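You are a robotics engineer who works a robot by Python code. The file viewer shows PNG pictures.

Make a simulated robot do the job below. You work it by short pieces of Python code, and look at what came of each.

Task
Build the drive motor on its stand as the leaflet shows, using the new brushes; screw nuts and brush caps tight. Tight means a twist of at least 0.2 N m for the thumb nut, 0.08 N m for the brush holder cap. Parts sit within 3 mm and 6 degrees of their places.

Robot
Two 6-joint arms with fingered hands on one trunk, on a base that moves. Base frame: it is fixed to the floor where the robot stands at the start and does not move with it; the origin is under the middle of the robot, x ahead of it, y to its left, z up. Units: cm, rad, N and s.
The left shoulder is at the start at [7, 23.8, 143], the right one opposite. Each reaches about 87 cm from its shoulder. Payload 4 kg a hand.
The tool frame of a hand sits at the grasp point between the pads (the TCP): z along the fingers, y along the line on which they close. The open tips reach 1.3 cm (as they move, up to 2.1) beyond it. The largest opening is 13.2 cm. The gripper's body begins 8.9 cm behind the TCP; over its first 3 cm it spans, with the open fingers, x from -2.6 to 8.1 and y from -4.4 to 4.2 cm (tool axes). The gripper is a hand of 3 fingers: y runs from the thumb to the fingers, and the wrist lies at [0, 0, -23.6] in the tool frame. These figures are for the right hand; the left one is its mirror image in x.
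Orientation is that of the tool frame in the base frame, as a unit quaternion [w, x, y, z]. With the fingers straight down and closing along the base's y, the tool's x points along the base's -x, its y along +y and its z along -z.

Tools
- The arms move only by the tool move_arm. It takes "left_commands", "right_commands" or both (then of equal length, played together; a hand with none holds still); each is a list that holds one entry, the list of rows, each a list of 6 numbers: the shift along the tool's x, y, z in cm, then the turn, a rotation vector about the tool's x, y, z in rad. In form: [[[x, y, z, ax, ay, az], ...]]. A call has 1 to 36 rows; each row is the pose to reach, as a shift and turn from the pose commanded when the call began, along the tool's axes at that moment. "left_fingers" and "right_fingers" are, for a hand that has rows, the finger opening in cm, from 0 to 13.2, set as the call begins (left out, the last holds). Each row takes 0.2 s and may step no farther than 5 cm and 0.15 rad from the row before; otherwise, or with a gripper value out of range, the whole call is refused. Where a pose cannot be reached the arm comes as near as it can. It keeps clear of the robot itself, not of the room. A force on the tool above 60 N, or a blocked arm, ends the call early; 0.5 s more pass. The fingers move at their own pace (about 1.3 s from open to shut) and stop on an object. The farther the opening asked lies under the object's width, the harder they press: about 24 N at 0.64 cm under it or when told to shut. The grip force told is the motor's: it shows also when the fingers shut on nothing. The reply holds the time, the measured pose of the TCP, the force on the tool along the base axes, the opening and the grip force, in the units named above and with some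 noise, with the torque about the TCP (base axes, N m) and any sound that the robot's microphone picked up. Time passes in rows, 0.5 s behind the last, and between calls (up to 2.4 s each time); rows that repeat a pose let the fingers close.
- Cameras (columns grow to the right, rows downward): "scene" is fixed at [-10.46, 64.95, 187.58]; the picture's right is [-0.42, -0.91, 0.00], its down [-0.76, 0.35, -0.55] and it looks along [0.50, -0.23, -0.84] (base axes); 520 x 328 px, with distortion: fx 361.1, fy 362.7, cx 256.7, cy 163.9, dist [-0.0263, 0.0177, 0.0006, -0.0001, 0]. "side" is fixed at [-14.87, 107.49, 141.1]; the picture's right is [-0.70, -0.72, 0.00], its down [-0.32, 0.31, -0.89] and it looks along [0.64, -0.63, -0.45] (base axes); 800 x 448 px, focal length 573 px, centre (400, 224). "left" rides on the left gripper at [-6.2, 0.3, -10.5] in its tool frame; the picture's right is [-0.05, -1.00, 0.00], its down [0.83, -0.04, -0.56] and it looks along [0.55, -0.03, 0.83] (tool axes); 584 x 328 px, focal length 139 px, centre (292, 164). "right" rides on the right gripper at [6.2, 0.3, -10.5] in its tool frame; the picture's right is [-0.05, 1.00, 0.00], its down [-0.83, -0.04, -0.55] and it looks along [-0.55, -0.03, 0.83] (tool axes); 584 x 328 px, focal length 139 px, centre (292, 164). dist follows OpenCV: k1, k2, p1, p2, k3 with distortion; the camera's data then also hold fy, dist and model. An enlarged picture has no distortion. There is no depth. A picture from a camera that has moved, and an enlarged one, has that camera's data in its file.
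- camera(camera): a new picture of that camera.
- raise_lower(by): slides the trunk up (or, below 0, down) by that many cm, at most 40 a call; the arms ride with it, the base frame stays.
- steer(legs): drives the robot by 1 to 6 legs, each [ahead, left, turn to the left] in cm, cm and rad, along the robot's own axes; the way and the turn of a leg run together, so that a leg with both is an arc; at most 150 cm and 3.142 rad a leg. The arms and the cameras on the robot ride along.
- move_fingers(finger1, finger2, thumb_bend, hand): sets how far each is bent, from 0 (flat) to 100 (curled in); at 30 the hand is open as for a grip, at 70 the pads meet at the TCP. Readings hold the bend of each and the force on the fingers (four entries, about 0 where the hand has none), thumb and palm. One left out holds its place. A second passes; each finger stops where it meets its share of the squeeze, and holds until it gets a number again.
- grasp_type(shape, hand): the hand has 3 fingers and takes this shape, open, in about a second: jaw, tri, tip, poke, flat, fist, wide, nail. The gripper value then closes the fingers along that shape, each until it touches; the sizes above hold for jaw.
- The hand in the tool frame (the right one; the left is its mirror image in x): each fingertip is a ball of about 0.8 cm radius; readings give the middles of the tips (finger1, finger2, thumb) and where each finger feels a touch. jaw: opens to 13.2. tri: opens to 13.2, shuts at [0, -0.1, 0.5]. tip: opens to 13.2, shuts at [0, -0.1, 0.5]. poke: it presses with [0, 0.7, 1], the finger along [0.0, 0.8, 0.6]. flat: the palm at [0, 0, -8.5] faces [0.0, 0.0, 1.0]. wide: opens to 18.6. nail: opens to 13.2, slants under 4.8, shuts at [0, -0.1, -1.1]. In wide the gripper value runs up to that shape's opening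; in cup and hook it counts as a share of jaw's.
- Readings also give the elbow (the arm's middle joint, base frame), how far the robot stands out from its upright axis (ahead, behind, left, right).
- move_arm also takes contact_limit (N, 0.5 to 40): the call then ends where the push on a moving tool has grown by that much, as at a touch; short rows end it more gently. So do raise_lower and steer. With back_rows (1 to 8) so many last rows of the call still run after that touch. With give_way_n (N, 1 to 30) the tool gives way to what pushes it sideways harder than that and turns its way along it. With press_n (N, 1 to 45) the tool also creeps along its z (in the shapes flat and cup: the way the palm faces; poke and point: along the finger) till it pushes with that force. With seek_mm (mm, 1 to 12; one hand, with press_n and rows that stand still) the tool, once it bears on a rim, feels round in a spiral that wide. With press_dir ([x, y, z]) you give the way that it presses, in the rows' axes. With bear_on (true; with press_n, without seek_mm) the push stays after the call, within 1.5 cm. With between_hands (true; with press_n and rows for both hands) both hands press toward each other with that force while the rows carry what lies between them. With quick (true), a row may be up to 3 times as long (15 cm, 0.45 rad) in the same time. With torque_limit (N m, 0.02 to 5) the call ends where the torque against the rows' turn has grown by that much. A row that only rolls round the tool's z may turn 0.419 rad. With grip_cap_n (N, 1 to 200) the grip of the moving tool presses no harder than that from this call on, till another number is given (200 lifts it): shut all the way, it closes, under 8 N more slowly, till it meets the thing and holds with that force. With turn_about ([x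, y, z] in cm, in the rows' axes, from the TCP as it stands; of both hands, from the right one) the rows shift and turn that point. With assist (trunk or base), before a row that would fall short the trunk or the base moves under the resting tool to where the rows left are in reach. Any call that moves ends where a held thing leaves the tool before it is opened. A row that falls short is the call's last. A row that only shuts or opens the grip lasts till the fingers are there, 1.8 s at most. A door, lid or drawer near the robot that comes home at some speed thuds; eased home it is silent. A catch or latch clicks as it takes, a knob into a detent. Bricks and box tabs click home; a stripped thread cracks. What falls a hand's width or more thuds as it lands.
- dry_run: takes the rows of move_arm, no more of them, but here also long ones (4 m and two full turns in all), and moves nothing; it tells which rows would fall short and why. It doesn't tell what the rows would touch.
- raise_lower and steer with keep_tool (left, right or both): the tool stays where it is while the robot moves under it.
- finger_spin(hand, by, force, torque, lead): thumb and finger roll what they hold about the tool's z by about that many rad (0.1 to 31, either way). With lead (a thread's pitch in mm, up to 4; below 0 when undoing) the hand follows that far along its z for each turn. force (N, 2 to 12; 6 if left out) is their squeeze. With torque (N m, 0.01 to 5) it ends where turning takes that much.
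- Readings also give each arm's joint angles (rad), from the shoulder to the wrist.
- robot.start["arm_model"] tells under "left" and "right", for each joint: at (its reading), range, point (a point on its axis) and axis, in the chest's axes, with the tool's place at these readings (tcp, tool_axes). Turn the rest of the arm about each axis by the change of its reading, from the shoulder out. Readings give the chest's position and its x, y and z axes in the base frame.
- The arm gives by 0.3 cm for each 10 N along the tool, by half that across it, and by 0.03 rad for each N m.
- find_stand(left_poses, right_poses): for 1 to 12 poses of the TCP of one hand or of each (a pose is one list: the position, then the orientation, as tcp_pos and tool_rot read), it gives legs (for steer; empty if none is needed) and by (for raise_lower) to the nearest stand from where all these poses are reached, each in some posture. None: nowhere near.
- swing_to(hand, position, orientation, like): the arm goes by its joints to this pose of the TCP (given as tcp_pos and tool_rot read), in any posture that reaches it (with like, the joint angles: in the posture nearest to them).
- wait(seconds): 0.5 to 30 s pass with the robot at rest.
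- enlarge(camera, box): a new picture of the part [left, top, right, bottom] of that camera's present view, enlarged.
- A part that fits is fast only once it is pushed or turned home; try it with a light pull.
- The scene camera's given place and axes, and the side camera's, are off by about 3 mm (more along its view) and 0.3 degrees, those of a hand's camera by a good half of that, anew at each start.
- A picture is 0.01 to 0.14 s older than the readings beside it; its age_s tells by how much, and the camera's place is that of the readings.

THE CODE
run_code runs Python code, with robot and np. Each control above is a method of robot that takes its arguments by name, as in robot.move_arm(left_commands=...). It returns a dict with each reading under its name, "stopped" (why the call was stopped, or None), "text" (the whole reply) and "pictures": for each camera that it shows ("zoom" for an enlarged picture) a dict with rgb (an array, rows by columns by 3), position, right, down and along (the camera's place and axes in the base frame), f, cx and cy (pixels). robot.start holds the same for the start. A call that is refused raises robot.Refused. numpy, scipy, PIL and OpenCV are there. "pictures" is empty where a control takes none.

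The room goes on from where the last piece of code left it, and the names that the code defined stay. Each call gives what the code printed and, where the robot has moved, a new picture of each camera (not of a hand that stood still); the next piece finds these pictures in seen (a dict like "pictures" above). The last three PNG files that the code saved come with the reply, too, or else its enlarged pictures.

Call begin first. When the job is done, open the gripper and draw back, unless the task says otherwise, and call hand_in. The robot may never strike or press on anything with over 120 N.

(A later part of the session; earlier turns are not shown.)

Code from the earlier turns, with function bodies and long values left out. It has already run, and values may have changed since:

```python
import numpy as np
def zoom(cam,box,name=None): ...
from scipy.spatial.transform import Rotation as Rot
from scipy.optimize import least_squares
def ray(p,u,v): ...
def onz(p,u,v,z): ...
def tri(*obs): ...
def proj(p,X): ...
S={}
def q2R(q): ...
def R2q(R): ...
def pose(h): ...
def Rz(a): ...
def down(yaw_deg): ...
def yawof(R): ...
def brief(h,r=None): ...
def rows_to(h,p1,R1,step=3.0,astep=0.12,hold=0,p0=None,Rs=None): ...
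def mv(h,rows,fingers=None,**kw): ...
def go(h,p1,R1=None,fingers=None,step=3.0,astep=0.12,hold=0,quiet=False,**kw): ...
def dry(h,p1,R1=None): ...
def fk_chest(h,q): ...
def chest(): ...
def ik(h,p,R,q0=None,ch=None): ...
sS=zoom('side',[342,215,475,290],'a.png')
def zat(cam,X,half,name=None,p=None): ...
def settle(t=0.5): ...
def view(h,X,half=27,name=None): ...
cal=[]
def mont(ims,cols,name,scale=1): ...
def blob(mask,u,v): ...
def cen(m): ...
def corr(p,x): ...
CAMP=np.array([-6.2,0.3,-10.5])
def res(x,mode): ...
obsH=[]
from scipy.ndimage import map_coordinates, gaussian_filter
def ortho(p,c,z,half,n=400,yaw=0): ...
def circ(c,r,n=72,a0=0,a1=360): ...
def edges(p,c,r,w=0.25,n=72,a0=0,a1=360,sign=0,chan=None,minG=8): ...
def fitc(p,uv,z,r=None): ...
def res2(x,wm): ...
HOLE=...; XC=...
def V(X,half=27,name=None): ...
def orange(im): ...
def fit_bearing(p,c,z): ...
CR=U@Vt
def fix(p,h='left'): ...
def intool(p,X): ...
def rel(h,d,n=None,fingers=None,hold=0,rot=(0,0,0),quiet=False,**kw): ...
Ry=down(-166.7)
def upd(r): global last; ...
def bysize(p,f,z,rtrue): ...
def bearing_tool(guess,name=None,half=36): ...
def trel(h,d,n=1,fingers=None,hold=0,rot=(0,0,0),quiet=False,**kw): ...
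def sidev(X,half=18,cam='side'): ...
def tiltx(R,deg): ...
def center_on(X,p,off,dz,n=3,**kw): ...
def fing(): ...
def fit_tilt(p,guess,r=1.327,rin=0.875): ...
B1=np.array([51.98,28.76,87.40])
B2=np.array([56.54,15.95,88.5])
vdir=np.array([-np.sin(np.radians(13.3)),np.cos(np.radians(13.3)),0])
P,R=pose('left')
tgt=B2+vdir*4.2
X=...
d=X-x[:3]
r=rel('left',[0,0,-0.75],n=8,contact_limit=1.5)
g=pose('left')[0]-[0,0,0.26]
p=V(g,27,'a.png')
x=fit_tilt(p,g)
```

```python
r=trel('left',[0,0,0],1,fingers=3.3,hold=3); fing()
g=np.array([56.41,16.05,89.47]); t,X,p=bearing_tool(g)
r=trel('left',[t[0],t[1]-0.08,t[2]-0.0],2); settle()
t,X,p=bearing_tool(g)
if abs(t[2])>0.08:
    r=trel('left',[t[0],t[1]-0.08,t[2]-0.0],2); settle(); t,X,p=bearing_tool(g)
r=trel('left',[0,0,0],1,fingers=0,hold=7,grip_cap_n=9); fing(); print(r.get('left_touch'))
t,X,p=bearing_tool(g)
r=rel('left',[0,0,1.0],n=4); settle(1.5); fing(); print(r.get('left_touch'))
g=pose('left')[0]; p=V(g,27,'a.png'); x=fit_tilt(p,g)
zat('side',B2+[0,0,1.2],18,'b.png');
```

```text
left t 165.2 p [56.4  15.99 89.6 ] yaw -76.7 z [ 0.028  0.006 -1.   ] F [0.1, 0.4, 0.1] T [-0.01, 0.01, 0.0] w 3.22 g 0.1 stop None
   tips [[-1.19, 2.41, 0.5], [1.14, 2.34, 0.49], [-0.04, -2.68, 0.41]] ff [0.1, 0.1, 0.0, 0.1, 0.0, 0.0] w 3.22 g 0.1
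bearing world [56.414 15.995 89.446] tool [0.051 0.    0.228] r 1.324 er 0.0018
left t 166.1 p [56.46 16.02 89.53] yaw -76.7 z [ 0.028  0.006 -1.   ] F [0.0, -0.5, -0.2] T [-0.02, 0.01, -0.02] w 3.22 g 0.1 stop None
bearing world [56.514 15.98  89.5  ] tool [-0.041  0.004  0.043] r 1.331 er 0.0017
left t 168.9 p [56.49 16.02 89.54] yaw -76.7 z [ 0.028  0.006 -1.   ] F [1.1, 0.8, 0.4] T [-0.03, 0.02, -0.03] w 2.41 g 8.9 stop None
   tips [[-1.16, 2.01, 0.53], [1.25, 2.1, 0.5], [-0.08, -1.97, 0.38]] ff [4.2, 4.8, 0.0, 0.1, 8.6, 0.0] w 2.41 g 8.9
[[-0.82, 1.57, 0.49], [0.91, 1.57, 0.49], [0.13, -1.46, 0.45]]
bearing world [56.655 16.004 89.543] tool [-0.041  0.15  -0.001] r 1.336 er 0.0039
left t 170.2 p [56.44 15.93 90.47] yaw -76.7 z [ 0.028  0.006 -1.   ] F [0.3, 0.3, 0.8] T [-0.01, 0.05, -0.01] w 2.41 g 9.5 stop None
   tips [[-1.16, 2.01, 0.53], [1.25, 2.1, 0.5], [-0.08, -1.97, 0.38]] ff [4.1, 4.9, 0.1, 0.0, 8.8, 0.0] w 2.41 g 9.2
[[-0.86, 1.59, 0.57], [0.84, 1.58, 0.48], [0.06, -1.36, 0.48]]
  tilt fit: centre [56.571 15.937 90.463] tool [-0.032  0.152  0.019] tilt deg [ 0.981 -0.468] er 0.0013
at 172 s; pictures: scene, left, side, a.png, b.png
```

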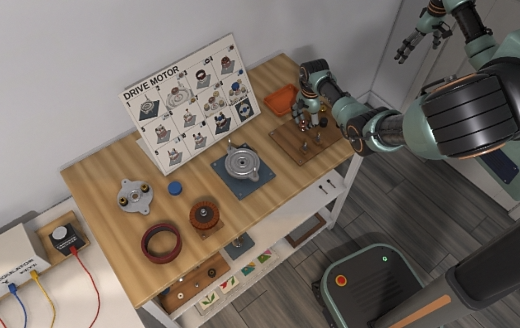

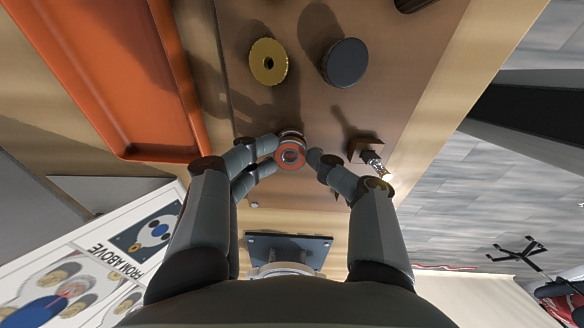

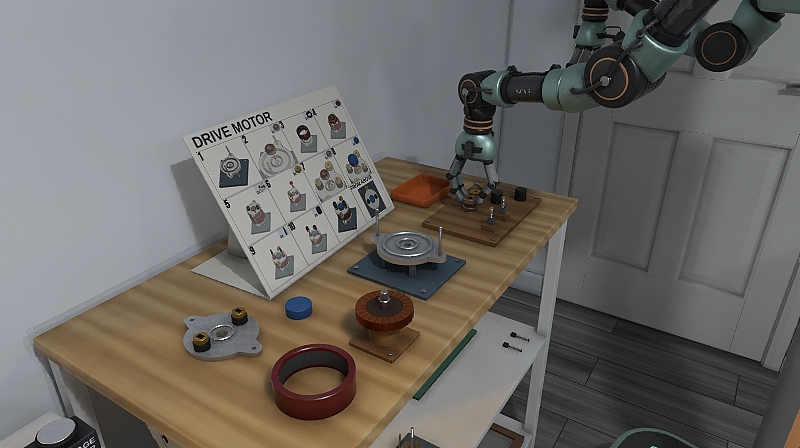

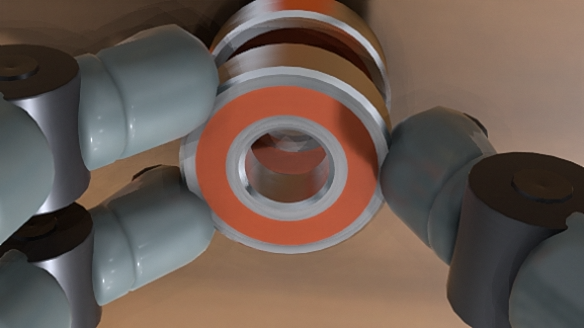

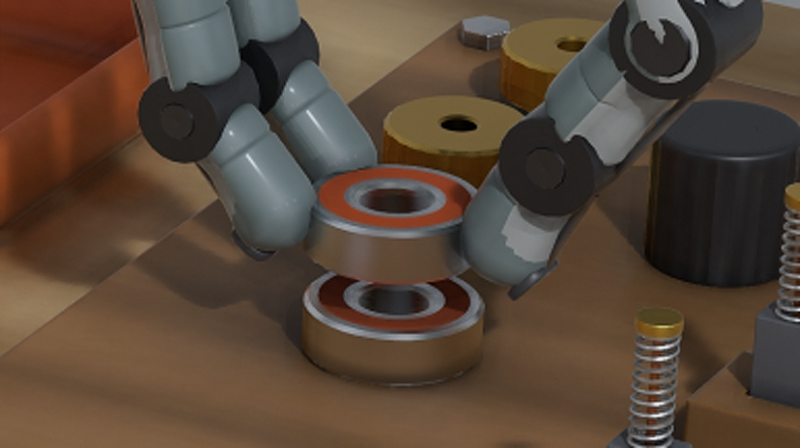

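```python
r=rel('left',[0,0,5.0],n=8)
P,R=pose('left'); Rc=Rz(np.radians(-90))@R
r=go('left',[54.0,26.5,95.5],Rc,step=0.8,astep=0.08); fing()
assert not r['stopped']
r=go('left',[HOLE[0],HOLE[1],96.0],Rc,step=0.8); fing()
assert not r['stopped']
settle()
def hole_fit(p,guess,r=0.672,w=(0.35,0.12),sign=1,**kw):
    c=np.array(guess,float)
    for ww in w:
        e=edges(p,c,r,ww,sign=sign,**kw); f,er=fitc(p,e,c[2]); c[:2]=f[:2]
    return f,er
g=pose('left')[0]; p=V(g-[0,0,2],40,'a.png'); x=fit_tilt(p,g)
f,er=hole_fit(p,HOLE); print(f,er,bysize(p,f,HOLE[2],0.673))
zat('side',HOLE+[0,0,2],30,'b.png');
```

```text
left t 173.7 p [56.39 15.84 95.48] yaw -76.7 z [ 0.028  0.006 -1.   ] F [0.4, -1.0, -0.1] T [0.0, 0.02, -0.03] w 2.45 g 8.8 stop None
left t 178.5 p [53.96 26.59 95.59] yaw -166.8 z [-0.001 -0.028 -1.   ] F [-0.4, 1.0, 0.2] T [0.02, -0.02, 0.04] w 2.43 g 9.5 stop None
   tips [[-1.16, 2.01, 0.53], [1.26, 2.07, 0.5], [0.08, -2.04, 0.42]] ff [4.4, 5.2, 0.1, 0.1, 9.1, 0.1] w 2.43 g 9.5
left t 183.3 p [49.86 42.17 95.96] yaw -166.8 z [ 0.007 -0.027 -1.   ] F [0.0, -0.5, 0.3] T [-0.01, 0.0, 0.01] w 2.43 g 9.1 stop None
   tips [[-1.16, 2.01, 0.53], [1.26, 2.07, 0.5], [0.08, -2.04, 0.42]] ff [4.2, 5.2, 0.1, 0.0, 8.9, 0.1] w 2.43 g 9.1
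  tilt fit: centre [49.929 42.074 95.938] tool [-0.016  0.11   0.019] tilt deg [0.787 0.249] er 0.0014
[49.784 42.268  0.66 ] 0.006041694057797087 [49.902 42.299 90.893]
at 184 s; pictures: scene, left, side, a.png, b.png
```

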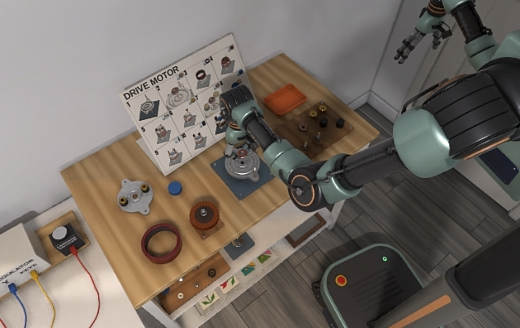

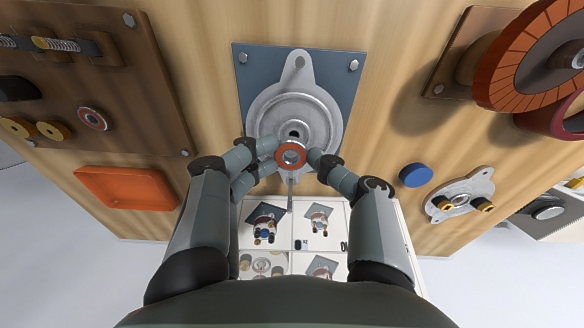

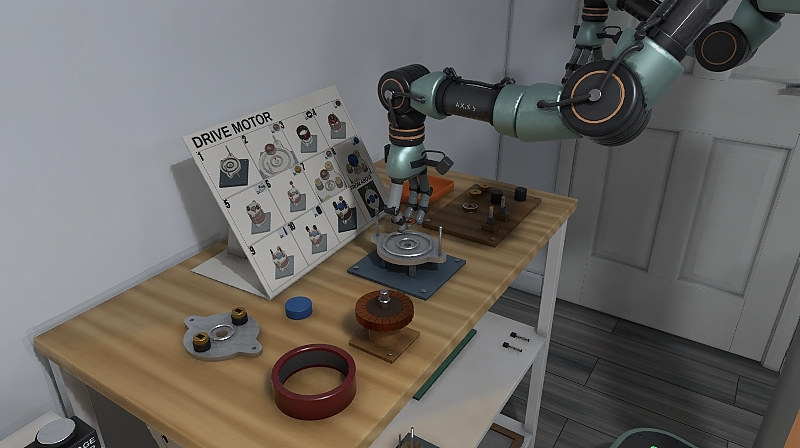

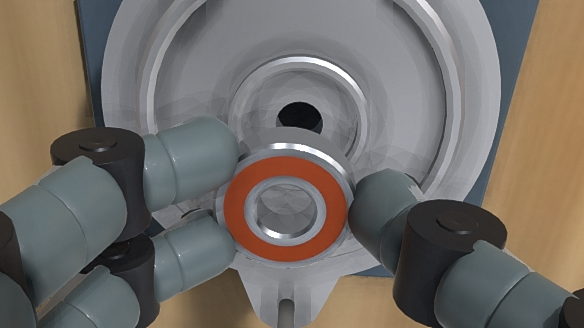

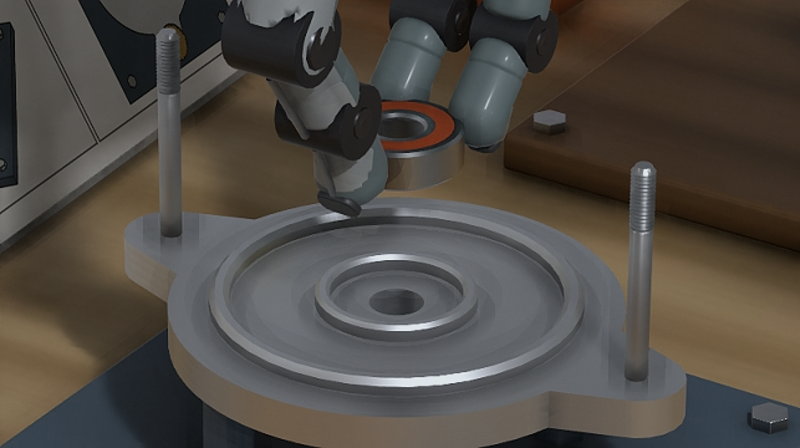

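```python
ANG=13.3
def fixold(b):
    p=dict(b); tcp,R=b['tcp'],b['R']
    Cm=np.array([p['right'],p['down'],p['along']]).T; U,_,Vt=np.linalg.svd(Cm); Cm=U@Vt
    R2=Cm@CR.T; Rm=R@Rot.from_rotvec(0.5*Rot.from_matrix(R.T@R2).as_rotvec()).as_matrix()
    t=0.5*(tcp+np.array(p['position'])-Rm@CAMP)
    p['tcp'],p['R']=t,Rm; p['position']=t+Rm@CAMP; p['right'],p['down'],p['along']=(Rm@CR).T
    return corr(p,XC)
def rim_edges(p,c,r,w,skip=((ANG,24),(ANG+180,24)),n=180,**kw):
    out=[]; cam=p['position']
    for a in np.arange(0,360,360/n):
        if any(abs((a-s+180)%360-180)<hw for s,hw in skip): continue
        nrm=np.array([np.cos(np.radians(a)),np.sin(np.radians(a))])
        if (cam[:2]-c[:2]-r*nrm)@nrm>0: continue
        e=edges(p,c,r,w,n=1,a0=a,a1=a+360,**kw) if False else edges1(p,c,r,w,a,**kw)
        if e is not None: out.append(e)
    return np.array(out)
def edges1(p,c,r,w,a,sign=0,chan=None,minG=8):
    key='_im'+(chan.__name__ if chan else '')
    if key not in p:
        im=p['rgb'].astype(float); p[key]=chan(im)[...,None] if chan else im
    im=p[key]; H,W=im.shape[:2]; rr=np.linspace(r-w,r+w,41); a=np.radians(a)
    uv=proj(p,np.stack([c[0]+rr*np.cos(a),c[1]+rr*np.sin(a),np.full(41,c[2])],-1))
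    if uv.min()<2 or uv[:,0].max()>W-2 or uv[:,1].max()>H-2: return None
    v=np.stack([map_coordinates(im[...,j],[uv[:,1]-.5,uv[:,0]-.5],order=1) for j in range(im.shape[2])],-1)
    v=gaussian_filter(v,(1.2,0),mode='nearest'); d=np.gradient(v,axis=0)
    g=np.linalg.norm(d,axis=1) if sign==0 else sign*d.mean(1)
    i=int(np.argmax(g))
    if i<2 or i>38 or g[i]*6<minG: return None
    lo,hi=max(0,i-5),min(41,i+6); ww=np.clip(g[lo:hi]-0.5*g[i],0,None)
    return (uv[lo:hi]*ww[:,None]).sum(0)/ww.sum()
def fitc(p,uv,z,r=None,c0=None):
    X=np.array([onz(p,u,v,z)[:2] for u,v in uv]); 
    if c0 is None:
        A=np.c_[2*X,np.ones(len(X))]; c0=np.linalg.lstsq(A,(X**2).sum(1),rcond=None)[0][:2]
    c0=np.array(c0[:2],float)
    x=np.r_[c0,np.median(np.linalg.norm(X-c0,axis=1))]
    for fs in(0.08,0.02):
        if r is None: s=least_squares(lambda x:np.linalg.norm(X-x[:2],axis=1)-x[2],x,loss='cauchy',f_scale=fs); x=s.x
        else: s=least_squares(lambda x:np.linalg.norm(X-x[:2],axis=1)-r,x[:2],loss='cauchy',f_scale=fs); x=np.r_[s.x,r]
    return x,np.median(np.abs(s.fun))
for (a,b),c in zip(cal,obsH):
    a2=fixold(a); b2=fixold(b); fh,_=hole_fit(a2,HOLE)
    e=rim_edges(b2,HOLE,5.56,0.3); f,er=fitc(b2,e,HOLE[2],c0=HOLE); print(fh,f,round(er,3),len(e),f[:2]-fh[:2])
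```

```text
[49.786 42.277  0.671] [49.78  42.285  5.621] 0.01 129 [-0.006  0.008]
[49.637 42.298  0.667] [49.637 42.304  5.588] 0.007 114 [-0.     0.006]
[49.856 42.296  0.67 ] [49.856 42.297  5.607] 0.005 106 [-0.     0.001]
[49.778 42.336  0.668] [49.788 42.332  5.583] 0.008 114 [ 0.01  -0.004]
[49.833 42.285  0.668] [49.839 42.28   5.579] 0.007 123 [ 0.005 -0.005]
[49.802 42.315  0.67 ] [49.791 42.31   5.587] 0.009 99 [-0.011 -0.005]
[49.819 42.222  0.671] [49.824 42.222  5.598] 0.005 132 [0.005 0.   ]
[49.79  42.199  0.666] [49.791 42.19   5.576] 0.006 97 [ 0.001 -0.009]
[49.751 42.292  0.67 ] [49.757 42.291  5.6  ] 0.008 85 [ 0.005 -0.001]
[49.711 42.291  0.67 ] [49.713 42.294  5.602] 0.005 132 [0.002 0.002]
[49.81  42.28   0.671] [49.812 42.288  5.602] 0.005 132 [0.002 0.007]
at 184 s; pictures: none, as the robot has not moved
```

```python
HOLE=np.array([49.78,42.28,91.19])
def shiftp(p,d):
    p=dict(p); p['position']=p['position']+d; p['tcp']=p['tcp']+d; return p
def register(half=62,name=None,center=None,r=5.6,z=None,skip=((ANG,24),(ANG+180,24)),quiet=False,**kw):
    c0=HOLE.copy(); 
    if z is not None: c0[2]=z
    p=V(c0 if center is None else center,half,name); c=c0.copy()
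    for w in(0.45,0.2):
        e=rim_edges(p,c,r,w,skip,**kw); f,er=fitc(p,e,c[2],c0=c); c[:2]=f[:2]
    X=bysize(p,f,c0[2],r); d=c0-X
    if not quiet: print('  reg shift',d,'r',round(f[2],3),'er',round(er,4),'n',len(e))
    return d,p
def held_bearing(d):
    g=pose('left')[0]; p=shiftp(V(g,27),d); x=fit_tilt(p,g+d); return x[:3]
for dz in (-2.0,-0.8,0):
    d,p=register(name='a.png'); Xb=held_bearing(d); e=HOLE-Xb; print('err',e)
    if dz==0: break
    rel('left',[e[0],e[1],dz],n=4); settle()
zat('side',HOLE+[0,0,1],18,'b.png'); V(pose('left')[0]-[0,0,0.5],27,'c.png');
```

```text
reg shift [-0.04   0.012  0.061] r 5.578 er 0.0051 n 99
  tilt fit: centre [49.888 42.086 96.   ] tool [-0.017  0.11   0.018] tilt deg [0.704 0.219] er 0.0013
err [-0.108  0.194 -4.81 ]
left t 184.9 p [49.81 42.38 93.87] yaw -166.8 z [ 0.007 -0.027 -1.   ] F [-1.0, 1.3, -1.4] T [0.0, -0.01, -0.01] w 2.43 g 9.3 stop None
  reg shift [-0.04  -0.069  0.001] r 5.6 er 0.0051 n 99
  tilt fit: centre [49.79  42.186 94.036] tool [-0.021  0.108  0.008] tilt deg [0.689 0.267] er 0.0013
err [-0.01   0.094 -2.846]
left t 186.7 p [49.8  42.77 93.03] yaw -166.8 z [ 0.007 -0.027 -1.   ] F [0.5, 0.1, -0.7] T [0.01, -0.01, -0.01] w 2.42 g 9.2 stop None
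  reg shift [-0.018 -0.103  0.046] r 5.579 er 0.0056 n 116
  tilt fit: centre [49.735 42.586 93.151] tool [-0.034  0.011  0.034] tilt deg [-1.715  2.233] er 0.0011
err [ 0.045 -0.306 -1.961]
at 187 s; pictures: scene, left, side, a.png, b.png, c.png
```

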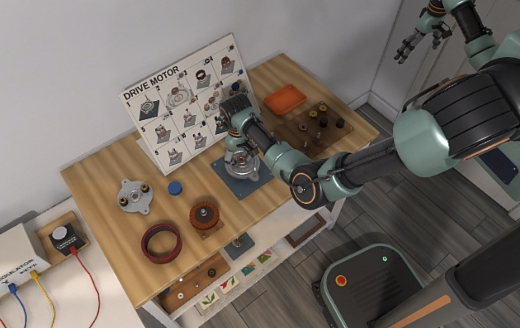

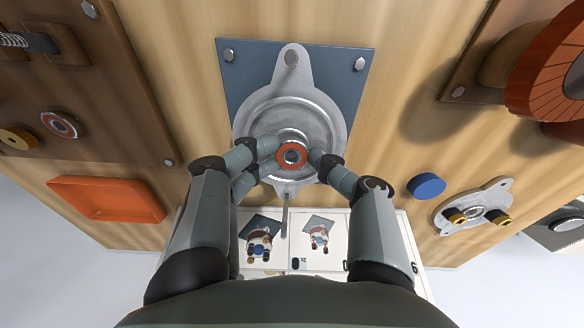

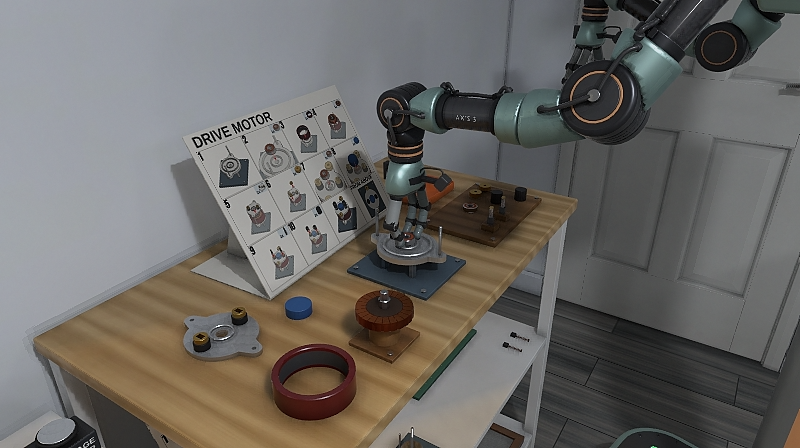

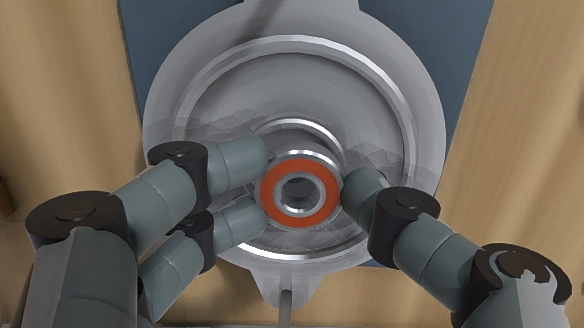

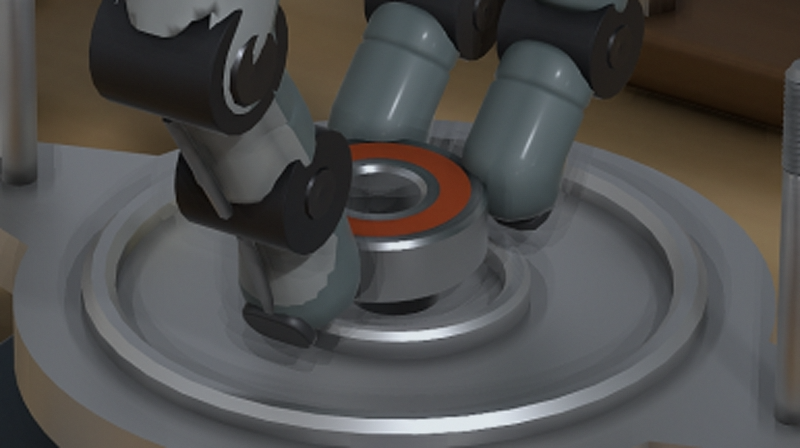

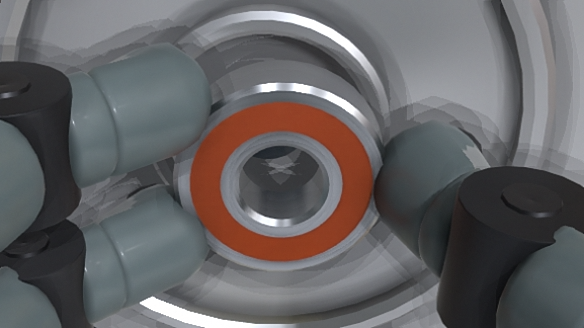

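```python
for i in range(5):
    d,p=register(quiet=True); Xb=held_bearing(d); e=HOLE-Xb; print('err',e)
    if np.hypot(*e[:2])<0.035: break
    rel('left',[e[0]*0.8,e[1]*0.8,0],n=2); settle(); fing()
```

```text
tilt fit: centre [49.735 42.587 93.151] tool [-0.034  0.01   0.034] tilt deg [-1.709  2.224] er 0.0009
err [ 0.045 -0.307 -1.961]
left t 187.8 p [49.74 42.33 93.19] yaw -166.8 z [ 0.005 -0.028 -1.   ] F [0.0, 0.1, 0.4] T [0.0, 0.0, -0.04] w 2.35 g 8.7 stop None
   tips [[-1.17, 1.89, 0.5], [1.22, 1.97, 0.45], [0.06, -2.15, 0.53]] ff [4.2, 6.0, 0.1, 0.0, 9.5, 0.0] w 2.35 g 8.9
  tilt fit: centre [49.758 42.209 93.17 ] tool [-0.026  0.042  0.026] tilt deg [-1.46   1.656] er 0.0013
err [ 0.022  0.071 -1.98 ]
left t 189.2 p [49.88 42.37 93.17] yaw -166.7 z [ 0.005 -0.028 -1.   ] F [-0.8, 0.6, 0.3] T [0.01, -0.04, -0.02] w 2.35 g 8.7 stop None
   tips [[-1.17, 1.89, 0.5], [1.22, 1.97, 0.45], [0.06, -2.15, 0.53]] ff [4.2, 6.0, 0.0, 0.1, 9.5, 0.0] w 2.35 g 9.2
  tilt fit: centre [49.873 42.273 93.188] tool [-0.024  0.042  0.027] tilt deg [-1.528  1.608] er 0.0017
err [-0.093  0.007 -1.998]
left t 190.1 p [49.7  42.38 93.03] yaw -166.7 z [ 0.005 -0.028 -1.   ] F [0.6, -0.4, -0.1] T [-0.01, 0.01, 0.0] w 2.35 g 9.1 stop None
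   tips [[-1.17, 1.89, 0.5], [1.22, 1.97, 0.45], [0.06, -2.15, 0.53]] ff [4.3, 6.0, 0.1, 0.0, 9.4, 0.0] w 2.35 g 9.1
  tilt fit: centre [49.71  42.238 93.136] tool [-0.029  0.041  0.019] tilt deg [-1.51   1.661] er 0.001
err [ 0.07   0.042 -1.946]
left t 191.1 p [49.71 42.4  93.06] yaw -166.7 z [ 0.005 -0.028 -1.   ] F [0.0, 0.2, -0.1] T [0.0, 0.04, -0.02] w 2.35 g 8.9 stop None
   tips [[-1.17, 1.89, 0.5], [1.26, 1.98, 0.38], [0.06, -2.15, 0.53]] ff [4.5, 5.4, 0.0, 0.0, 9.1, 0.0] w 2.38 g 9.3
  tilt fit: centre [49.726 42.227 93.152] tool [-0.022  0.06   0.017] tilt deg [-1.716  1.54 ] er 0.0014
err [ 0.054  0.053 -1.962]
left t 192.1 p [49.84 42.53 92.98] yaw -166.7 z [ 0.005 -0.028 -1.   ] F [0.6, -0.7, 0.2] T [0.01, 0.01, -0.04] w 2.38 g 8.9 stop None
   tips [[-1.17, 1.89, 0.5], [1.26, 1.98, 0.38], [0.06, -2.15, 0.53]] ff [4.5, 5.3, 0.1, 0.0, 9.1, 0.1] w 2.38 g 8.8
at 193 s; pictures: scene, side, 415_zoom.png, 419_zoom.png, 421_zoom.png
```

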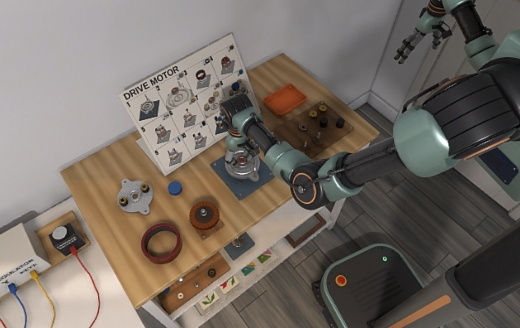

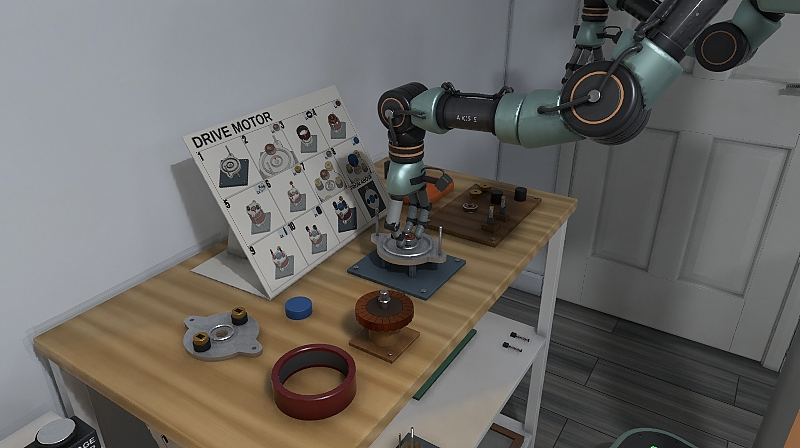

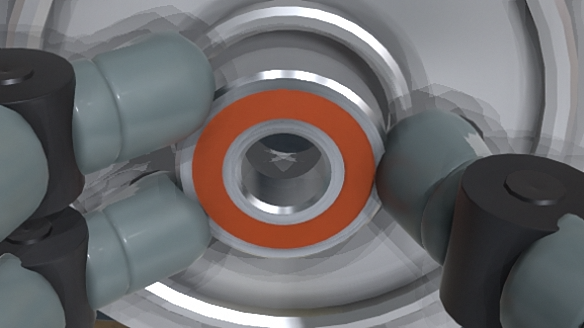

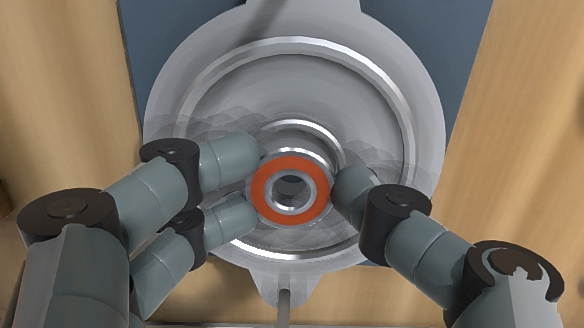

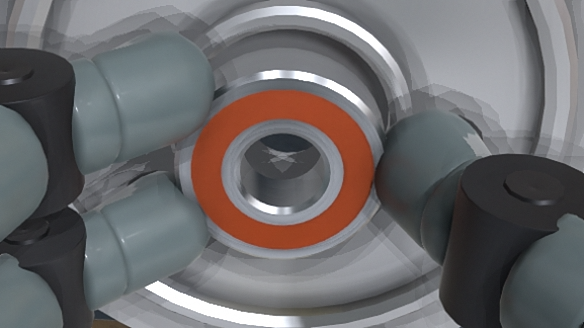

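```python
d,p=register(quiet=True); Xb=held_bearing(d); e=HOLE-Xb; print('err',e)
r=rel('left',[e[0]*0.5,e[1]*0.5,-0.9],n=9,contact_limit=3); settle(); fing(); print(S.get('left_touch'))
d,p=register(quiet=True); Xb=held_bearing(d); e=HOLE-Xb; print('err',e)
zat('side',HOLE+[0,0,0.5],18,'b.png'); V(pose('left')[0]-[0,0,0.5],27,'c.png');
```

```text
tilt fit: centre [49.752 42.33  93.108] tool [-0.021  0.063  0.017] tilt deg [-1.86   1.443] er 0.0011
err [ 0.028 -0.05  -1.918]
left t 194.3 p [49.76 42.5  92.82] yaw -166.7 z [ 0.005 -0.028 -1.   ] F [0.4, 0.8, 1.5] T [-0.04, -0.02, 0.0] w 2.37 g 9.1 stop stopped in row 6 (left hand): the force on the tool changed by as much as was asked; the commanded pose now lies on the row's line, as far along as the tool got
   tips [[-1.17, 1.89, 0.5], [1.14, 2.04, 0.54], [-0.03, -2.08, 0.36]] ff [6.6, 5.0, 0.0, 0.1, 9.3, 0.0] w 2.37 g 8.6
[[-0.78, 1.55, 0.58], [0.87, 1.48, 0.48], [0.11, -1.36, 0.41]]
  tilt fit: centre [49.859 42.32  92.786] tool [-0.013  0.091  0.007] tilt deg [-0.491  1.096] er 0.0012
err [-0.079 -0.04  -1.596]
at 195 s; pictures: scene, left, side, b.png, c.png
```

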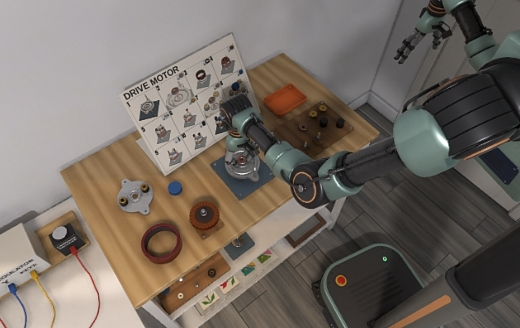

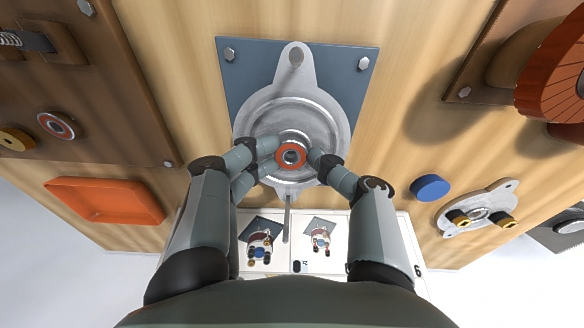

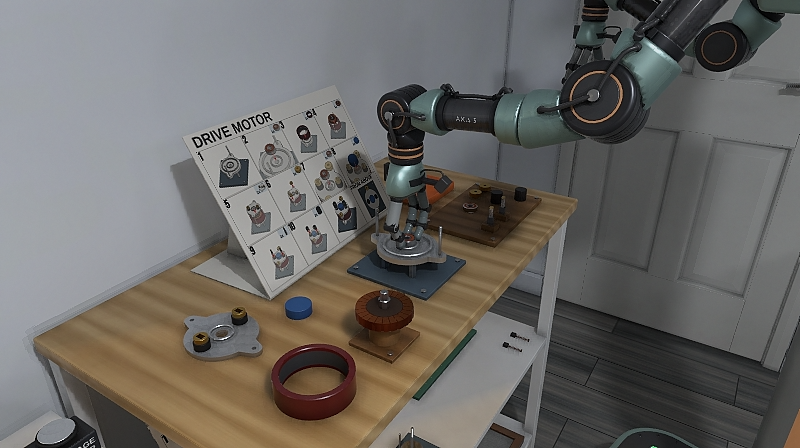

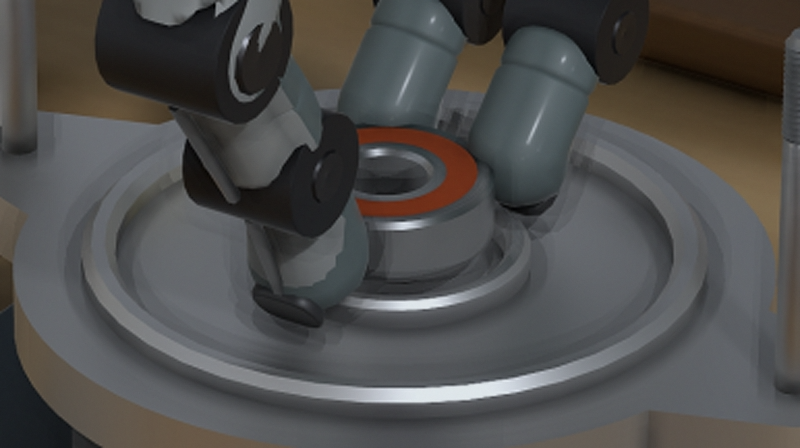

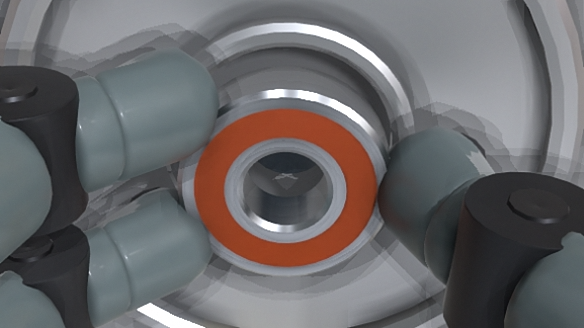

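```python
for i in range(4):
    if np.hypot(*e[:2])<0.055: break
    rel('left',[e[0]*0.6,e[1]*0.6,0],n=2); settle()
    d,p=register(quiet=True); Xb=held_bearing(d); e=HOLE-Xb; print('err',e)
r=trel('left',[0,0,0],1,fingers=3.4,hold=3); fing()
r=rel('left',[0,0,2.5],n=4); settle()
d,p=register(); g=HOLE+[0,0,1.1]; p=shiftp(V(g,27,'c.png'),d); x=fit_tilt(p,g); print(x[:3]-HOLE)
zat('side',HOLE+[0,0,0.5],18,'b.png');
```

```text
left t 195.3 p [49.86 42.45 92.76] yaw -166.7 z [ 0.005 -0.028 -1.   ] F [0.5, -0.4, 1.9] T [0.0, -0.03, 0.01] w 2.38 g 9.2 stop None
  tilt fit: centre [49.819 42.223 92.783] tool [-0.012  0.097  0.01 ] tilt deg [-0.479  1.049] er 0.0011
err [-0.039  0.057 -1.593]
left t 196.5 p [49.69 42.39 92.74] yaw -166.7 z [ 0.005 -0.028 -1.   ] F [-0.6, 0.2, 0.4] T [-0.01, 0.04, -0.02] w 2.38 g 8.9 stop None
  tilt fit: centre [49.716 42.241 92.791] tool [-0.011  0.11   0.018] tilt deg [-0.622  0.742] er 0.0011
err [ 0.064  0.039 -1.601]
left t 197.5 p [49.91 42.59 92.67] yaw -166.7 z [ 0.005 -0.028 -1.   ] F [-0.6, -0.9, 1.1] T [-0.05, 0.0, -0.04] w 2.38 g 9.3 stop None
  tilt fit: centre [49.823 42.291 92.785] tool [-0.011  0.11   0.02 ] tilt deg [-0.645  0.826] er 0.0011
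err [-0.043 -0.011 -1.595]
left t 199.6 p [49.93 42.61 92.63] yaw -166.7 z [ 0.005 -0.028 -1.   ] F [-0.7, -0.3, 0.9] T [0.0, -0.03, 0.05] w 3.33 g 0.0 stop None
   tips [[-1.21, 2.5, 0.49], [1.19, 2.47, 0.46], [0.0, -2.65, 0.55]] ff [0.0, 0.1, 0.0, 0.1, 0.0, 0.0] w 3.33 g 0.0
left t 200.9 p [49.71 42.53 95.17] yaw -166.7 z [ 0.005 -0.028 -1.   ] F [-0.2, 0.0, 0.5] T [0.04, 0.02, 0.0] w 3.33 g 0.1 stop None
  reg shift [-0.052 -0.026  0.006] r 5.598 er 0.0051 n 102
  tilt fit: centre [49.708 42.274 92.363] tool [-0.142  0.008  2.94 ] tilt deg [-0.083  0.202] er 0.001
[-0.072 -0.006  1.173]
at 201 s; pictures: scene, left, side, c.png, b.png
```

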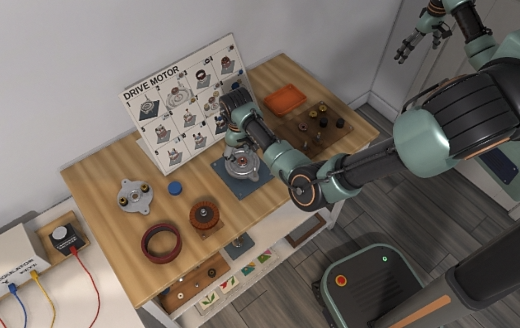

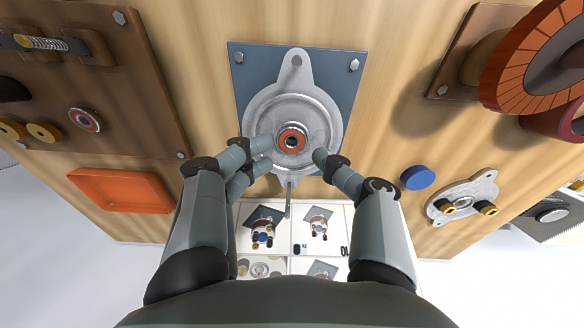

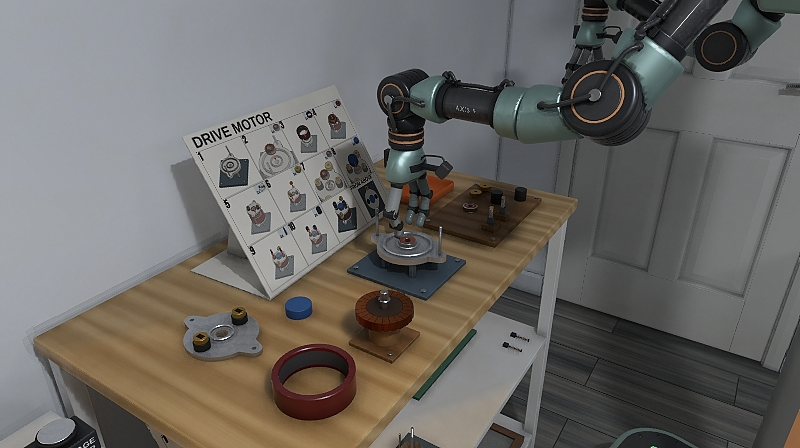

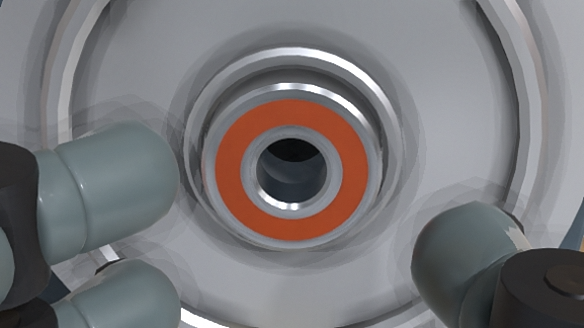

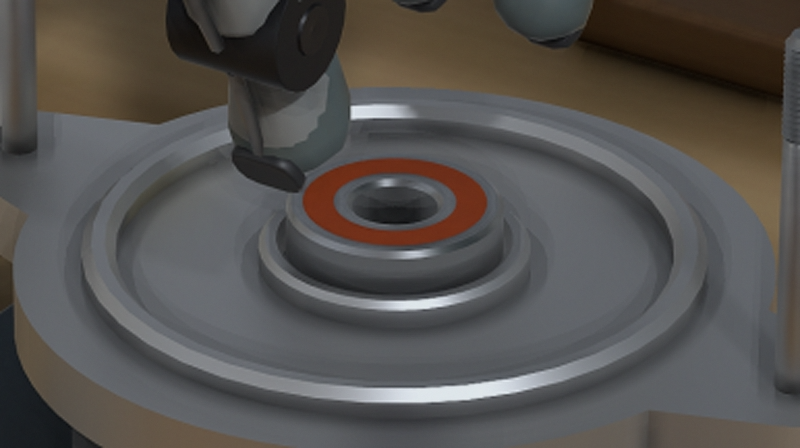

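```python
r=trel('left',[0,0,0],1,fingers=0.3,hold=6); fing()
P,R=pose('left')
r=rel('left',[HOLE[0]-P[0],HOLE[1]-P[1]+0.1,-2.2],n=14,contact_limit=3); fing()
r=trel('left',[0,0,0],1,hold=9,press_n=15); fing(); print(r.get('left_touch'))
r=rel('left',[0,0,2.0],n=4)
r=trel('left',[0,0,0],1,fingers=4,hold=4); settle()
d,p=register(); g=HOLE+[0,0,1.1]; p=shiftp(V(g,27,'c.png'),d); x=fit_tilt(p,g); print(x[:3]-HOLE)
zat('side',HOLE+[0,0,0.5],18,'b.png');
```

```text
left t 204.1 p [49.84 42.45 95.27] yaw -166.7 z [ 0.005 -0.028 -1.   ] F [0.6, -0.2, -0.6] T [-0.02, 0.0, -0.03] w 0.5 g 0.0 stop None
   tips [[-1.25, 0.96, 0.47], [1.21, 0.97, 0.52], [-0.03, -1.1, 0.42]] ff [0.0, 0.0, 0.1, 0.0, 0.0, 0.0] w 0.5 g 0.0
left t 207.4 p [49.81 42.47 93.53] yaw -166.7 z [ 0.005 -0.028 -1.   ] F [0.2, -1.1, 1.5] T [0.01, -0.02, -0.02] w 0.41 g 0.0 stop stopped in row 14 (left hand): the force on the tool changed by as much as was asked; the commanded pose now lies on the row's line, as far along as the tool got
   tips [[-1.25, 0.96, 0.47], [1.21, 0.97, 0.52], [0.03, -1.01, 0.43]] ff [0.0, 0.0, 0.1, 0.0, 1.7, 0.1] w 0.41 g 0.0
left t 209.5 p [49.83 42.48 93.52] yaw -166.8 z [ 0.01  -0.019 -1.   ] F [-2.6, 0.2, 14.3] T [0.17, 0.09, 0.03] w 0.28 g 0.1 stop None
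   tips [[-1.25, 0.96, 0.47], [1.21, 0.91, 0.62], [0.03, -1.01, 0.43]] ff [0.0, 0.1, 0.0, 0.0, 15.0, 0.1] w 0.28 g 0.1
[None, None, [-0.06, -1.19, 1.51]]
left t 210.8 p [49.68 42.33 94.79] yaw -166.7 z [ 0.005 -0.028 -1.   ] F [0.9, 0.1, -0.1] T [0.0, 0.01, 0.02] w 0.37 g 0.0 stop None
left t 212.3 p [49.68 42.41 94.8 ] yaw -166.7 z [ 0.005 -0.028 -1.   ] F [-0.1, 0.1, -0.2] T [0.01, 0.01, -0.01] w 4.07 g 0.1 stop None
  reg shift [ 0.002 -0.058  0.024] r 5.591 er 0.0048 n 107
  tilt fit: centre [49.727 42.279 92.349] tool [-0.036 -0.025  2.424] tilt deg [-0.168  0.215] er 0.0011
[-0.053 -0.001  1.159]
at 213 s; pictures: scene, left, side, c.png, b.png
```

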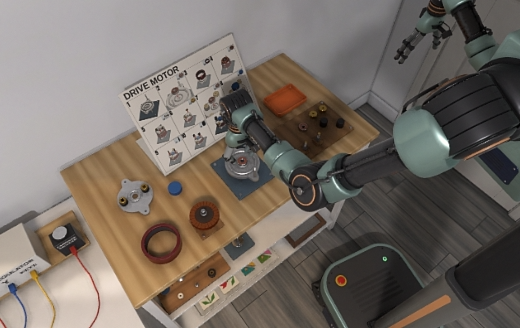

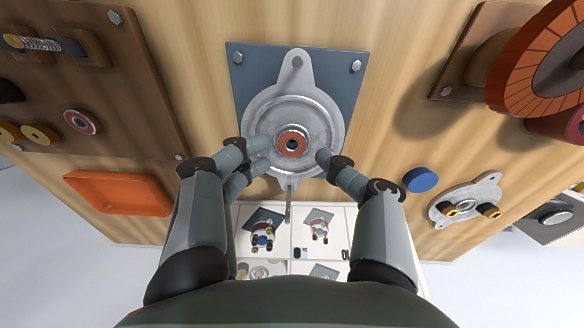

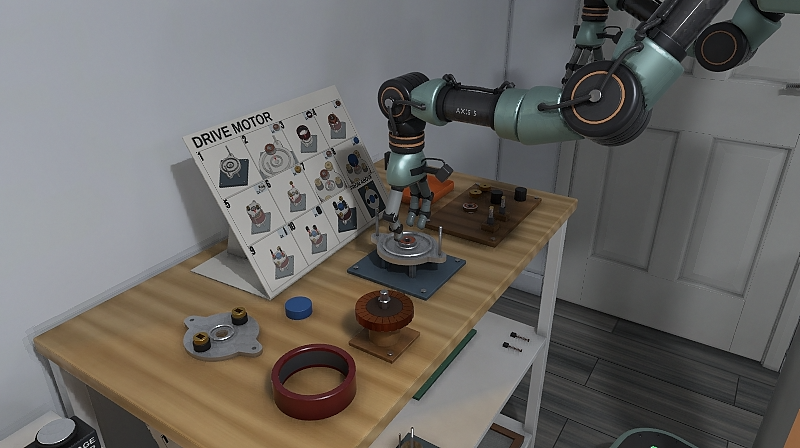

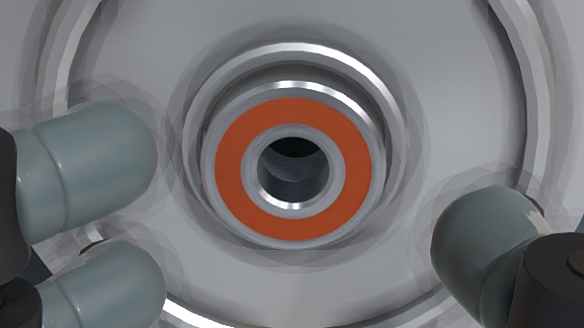

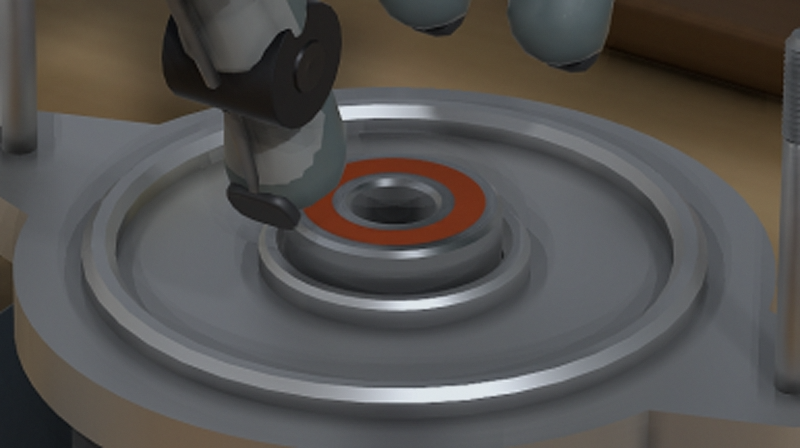

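```python
def side_at(p,u,v,xy):
    """point on the ray nearest to the vertical line through xy"""
    o,d=ray(p,u,v); s=((np.array(xy[:2])-o[:2])@d[:2])/(d[:2]@d[:2]); return o+s*d
sz=zat('side',HOLE+[0,0,0.5],18)
m=blob(orange(sz['rgb'].astype(float))>200,394,201); ys,xs=np.nonzero(m); c=((xs.min()+xs.max()+1)/2,(ys.min()+ys.max()+1)/2); print(c)
g=sS['rgb'].astype(float).mean(2); m=blob(g<75,394,178); ys,xs=np.nonzero(m); c0=((xs.min()+xs.max()+1)/2,(ys.min()+ys.max()+1)/2); print(c0)
a=side_at(sS,*c0,HOLE); b=side_at(sz,*c,HOLE); print(a,b,b-a)
SIDE_OFF=HOLE-a
def ik_ok(p,yaw,base,dz=6):
    ch=(np.array([base[0]+0.6*np.cos(base[2]),base[1],143+dz]),Rz(base[2]))
    best=None
    for q0 in ([0.4,0.2,0,1.4,0.2,-1.5,-1.3],[0.0,0.9,0,1.4,0.9,-1.3,0.0]):
        for q7 in (-1.5,1.5):
            q0=list(q0); q0[6]=q7
            q,er=ik('left',p,down(yaw),q0,ch)
            if er<0.05: return q
    return None
for base in [(0,0,0),(0,15,0.23),(-3,18,0.23),(-2,24,0.23),(3,20,0.23),(5,22,0.23)]:
    print(base)
    for n,p in [('ring',[35.9,73.9,88.5]),('ringup',[35.9,73.9,103]),('rotor',[37,59.8,92]),('rotorup',[37,59.8,106]),('plate',[54.8,77.1,88]),('plateup',[54.8,77.1,102]),('blue',[52.1,64.8,88]),('stand',[49.8,42.3,93]),('standup',[49.8,42.3,105])]:
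        q=ik_ok(p,-166.7,base); print('   ',n,None if q is None else q.round(2))
```

```text
Traceback (most recent call last):
  File "code44", line 6, in <module>
    m=blob(orange(sz['rgb'].astype(float))>200,394,201); ys,xs=np.nonzero(m); c=((xs.min()+xs.max()+1)/2,(ys.min()+ys.max()+1)/2); print(c)
  File "code14", line 4, in blob
    best=min([i for i in range(1,n) if st[i,4]>15],key=lambda i:np.hypot(*(cen[i]-[u,v])))
ValueError: min() iterable argument is empty
at 213 s; pictures: 482_zoom.png
```

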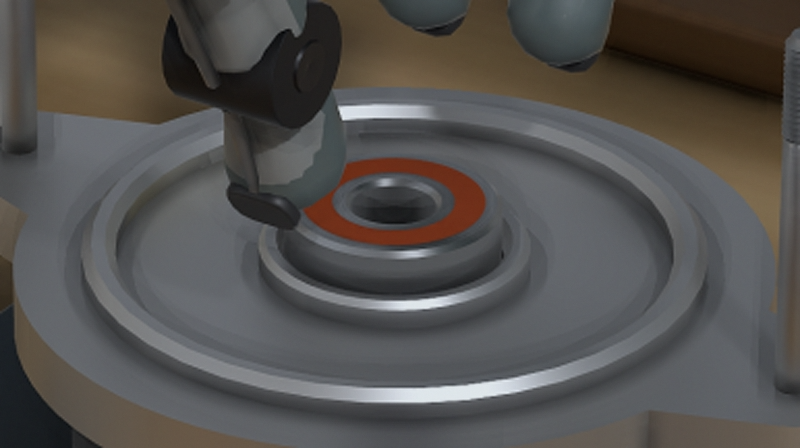

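```python
m=blob(orange(sz['rgb'].astype(float))>110,394,201); ys,xs=np.nonzero(m); c=((xs.min()+xs.max()+1)/2,(ys.min()+ys.max()+1)/2); print(c)
g=sS['rgb'].astype(float).mean(2); m=blob(g<75,394,178); ys,xs=np.nonzero(m); c0=((xs.min()+xs.max()+1)/2,(ys.min()+ys.max()+1)/2); print(c0)
a=side_at(sS,*c0,HOLE); b=side_at(sz,*c,HOLE); print(a,b,b-a)
SIDE_OFF=HOLE-a
def ik_ok(p,yaw,base,dz=6):
    ch=(np.array([base[0]+0.6*np.cos(base[2]),base[1],143+dz]),Rz(base[2]))
    for q0 in ([0.4,0.2,0,1.4,0.2,-1.5,-1.3],[0.0,0.9,0,1.4,0.9,-1.3,0.0]):
        for q7 in (-1.5,1.5):
            q0=list(q0); q0[6]=q7
            q,er=ik('left',p,down(yaw),q0,ch)
            if er<0.05: return q
    return None
for base in [(0,0,0),(0,15,0.23),(-2,22,0.23),(3,20,0.23),(5,24,0.23)]:
    print(base)
    for n,p in [('ring',[35.9,73.9,88.5]),('ringup',[35.9,73.9,103]),('rotor',[37,59.8,92]),('rotorup',[37,59.8,106]),('plate',[54.8,77.1,88]),('plateup',[54.8,77.1,102]),('blue',[52.1,64.8,88]),('stand',[49.8,42.3,93]),('standup',[49.8,42.3,105])]:
        q=ik_ok(p,-166.7,base); print('   ',n,None if q is None else q.round(2))
```

```text
(np.float64(394.5), np.float64(202.0))
(np.float64(395.0), np.float64(178.5))
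[49.811 42.31  91.044] [49.836 42.335 92.044] [0.025 0.025 1.   ]
(0, 0, 0)
    ring None
    ringup [ 0.32  1.03  0.    0.67  0.98 -1.38 -2.09]
    rotor [ 0.    0.82  0.    1.09  0.88 -1.25 -1.71]
    rotorup [-0.31  1.31  0.    1.5   1.34 -1.24 -1.42]
    plate None
    plateup None
    blue None
    stand [ 0.31  0.4   0.    1.15  0.38 -1.49 -1.5 ]
    standup [ 0.31  0.52  0.    1.49  0.51 -1.81 -1.38]
(0, 15, 0.23)
    ring [ 0.4   0.47  0.    0.79  0.46 -1.27 -1.91]
    ringup [ 0.28  0.66  0.    1.35  0.63 -1.68 -1.71]
    rotor [ 0.15  0.29  0.    1.39  0.29 -1.55 -1.62]
    rotorup [ 0.19  0.41  0.    1.76  0.44 -1.94 -1.49]
    plate None
    plateup None
    blue None
    stand [ 0.44 -0.16  0.    1.05 -0.15 -1.5  -1.49]
    standup [ 0.45 -0.21  0.    1.41 -0.19 -1.87 -1.53]
(-2, 22, 0.23)
    ring [ 0.31  0.37  0.    1.01  0.36 -1.36 -1.76]
    ringup [ 0.26  0.52  0.    1.5   0.51 -1.77 -1.6 ]
    rotor [ 0.15  0.11  0.    1.44  0.11 -1.59 -1.58]
    rotorup None
    plate None
    plateup None
    blue None
    stand [ 0.51 -0.29  0.    0.9  -0.26 -1.44 -1.39]
    standup [ 0.49 -0.37  0.    1.3  -0.33 -1.81 -1.47]
(3, 20, 0.23)
    ring [ 0.16  0.47  0.    1.15  0.47 -1.36 -1.76]
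    ringup [ 0.1   0.69  0.    1.61  0.69 -1.7  -1.54]
    rotor [ 0.01  0.22  0.    1.58  0.22 -1.59 -1.57]
    rotorup [ 0.07  0.33  0.    1.95  0.36 -2.   -1.44]
    plate None
    plateup None
    blue [ 0.77  0.14  0.    0.33  0.12 -1.11 -1.72]
    stand [ 0.3  -0.28  0.    1.22 -0.26 -1.54 -1.47]
    standup [ 0.33 -0.36  0.    1.55 -0.35 -1.88 -1.56]
(5, 24, 0.23)
    ring [ 0.03  0.44  0.    1.34  0.45 -1.4  -1.67]
    ringup [-0.01  0.69  0.    1.78  0.7  -1.72 -1.44]
    rotor [-0.08  0.13  0.    1.7   0.13 -1.62 -1.55]
    rotorup None
    plate None
    plateup [ 0.73  0.31  0.    0.83  0.23 -1.58 -1.78]
    blue [ 0.51  0.1   0.    0.79  0.09 -1.3  -1.64]
    stand [ 0.22 -0.37  0.    1.3  -0.36 -1.53 -1.47]
    standup None
at 213 s; pictures: none, as the robot has not moved
```

```python
go('left',[49.0,43.5,104],Ry,step=2)
r=upd(robot.steer(legs=[[0,0,0.232],[3.6,14.5,0]])); print(S['robot x, y, heading'],r['stopped']); brief('left'); brief('right')
```

```text
left t 214.3 p [ 48.89  43.71 103.83] yaw -166.8 z [ 0.01  -0.001 -1.   ] F [-0.9, -0.4, -0.2] T [-0.01, -0.04, 0.02] w 4.07 g 0.0 stop None
[0.27, 14.98, 0.233] None
left t 217.1 p [ 37.87  68.62 103.82] yaw -153.7 z [ 0.008  0.002 -1.   ] F [-0.2, 0.5, -0.3] T [0.0, -0.05, 0.0] w 4.07 g 0.1 stop None
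right t 217.1 p [ 58.64   4.45 108.99] yaw 13.3 z [ 0.    -0.004 -1.   ] F [-0.4, -0.1, 0.0] T [0.0, 0.01, -0.03] w 13.19 g 0.1 stop None
at 217 s; pictures: scene, right, left, side
```

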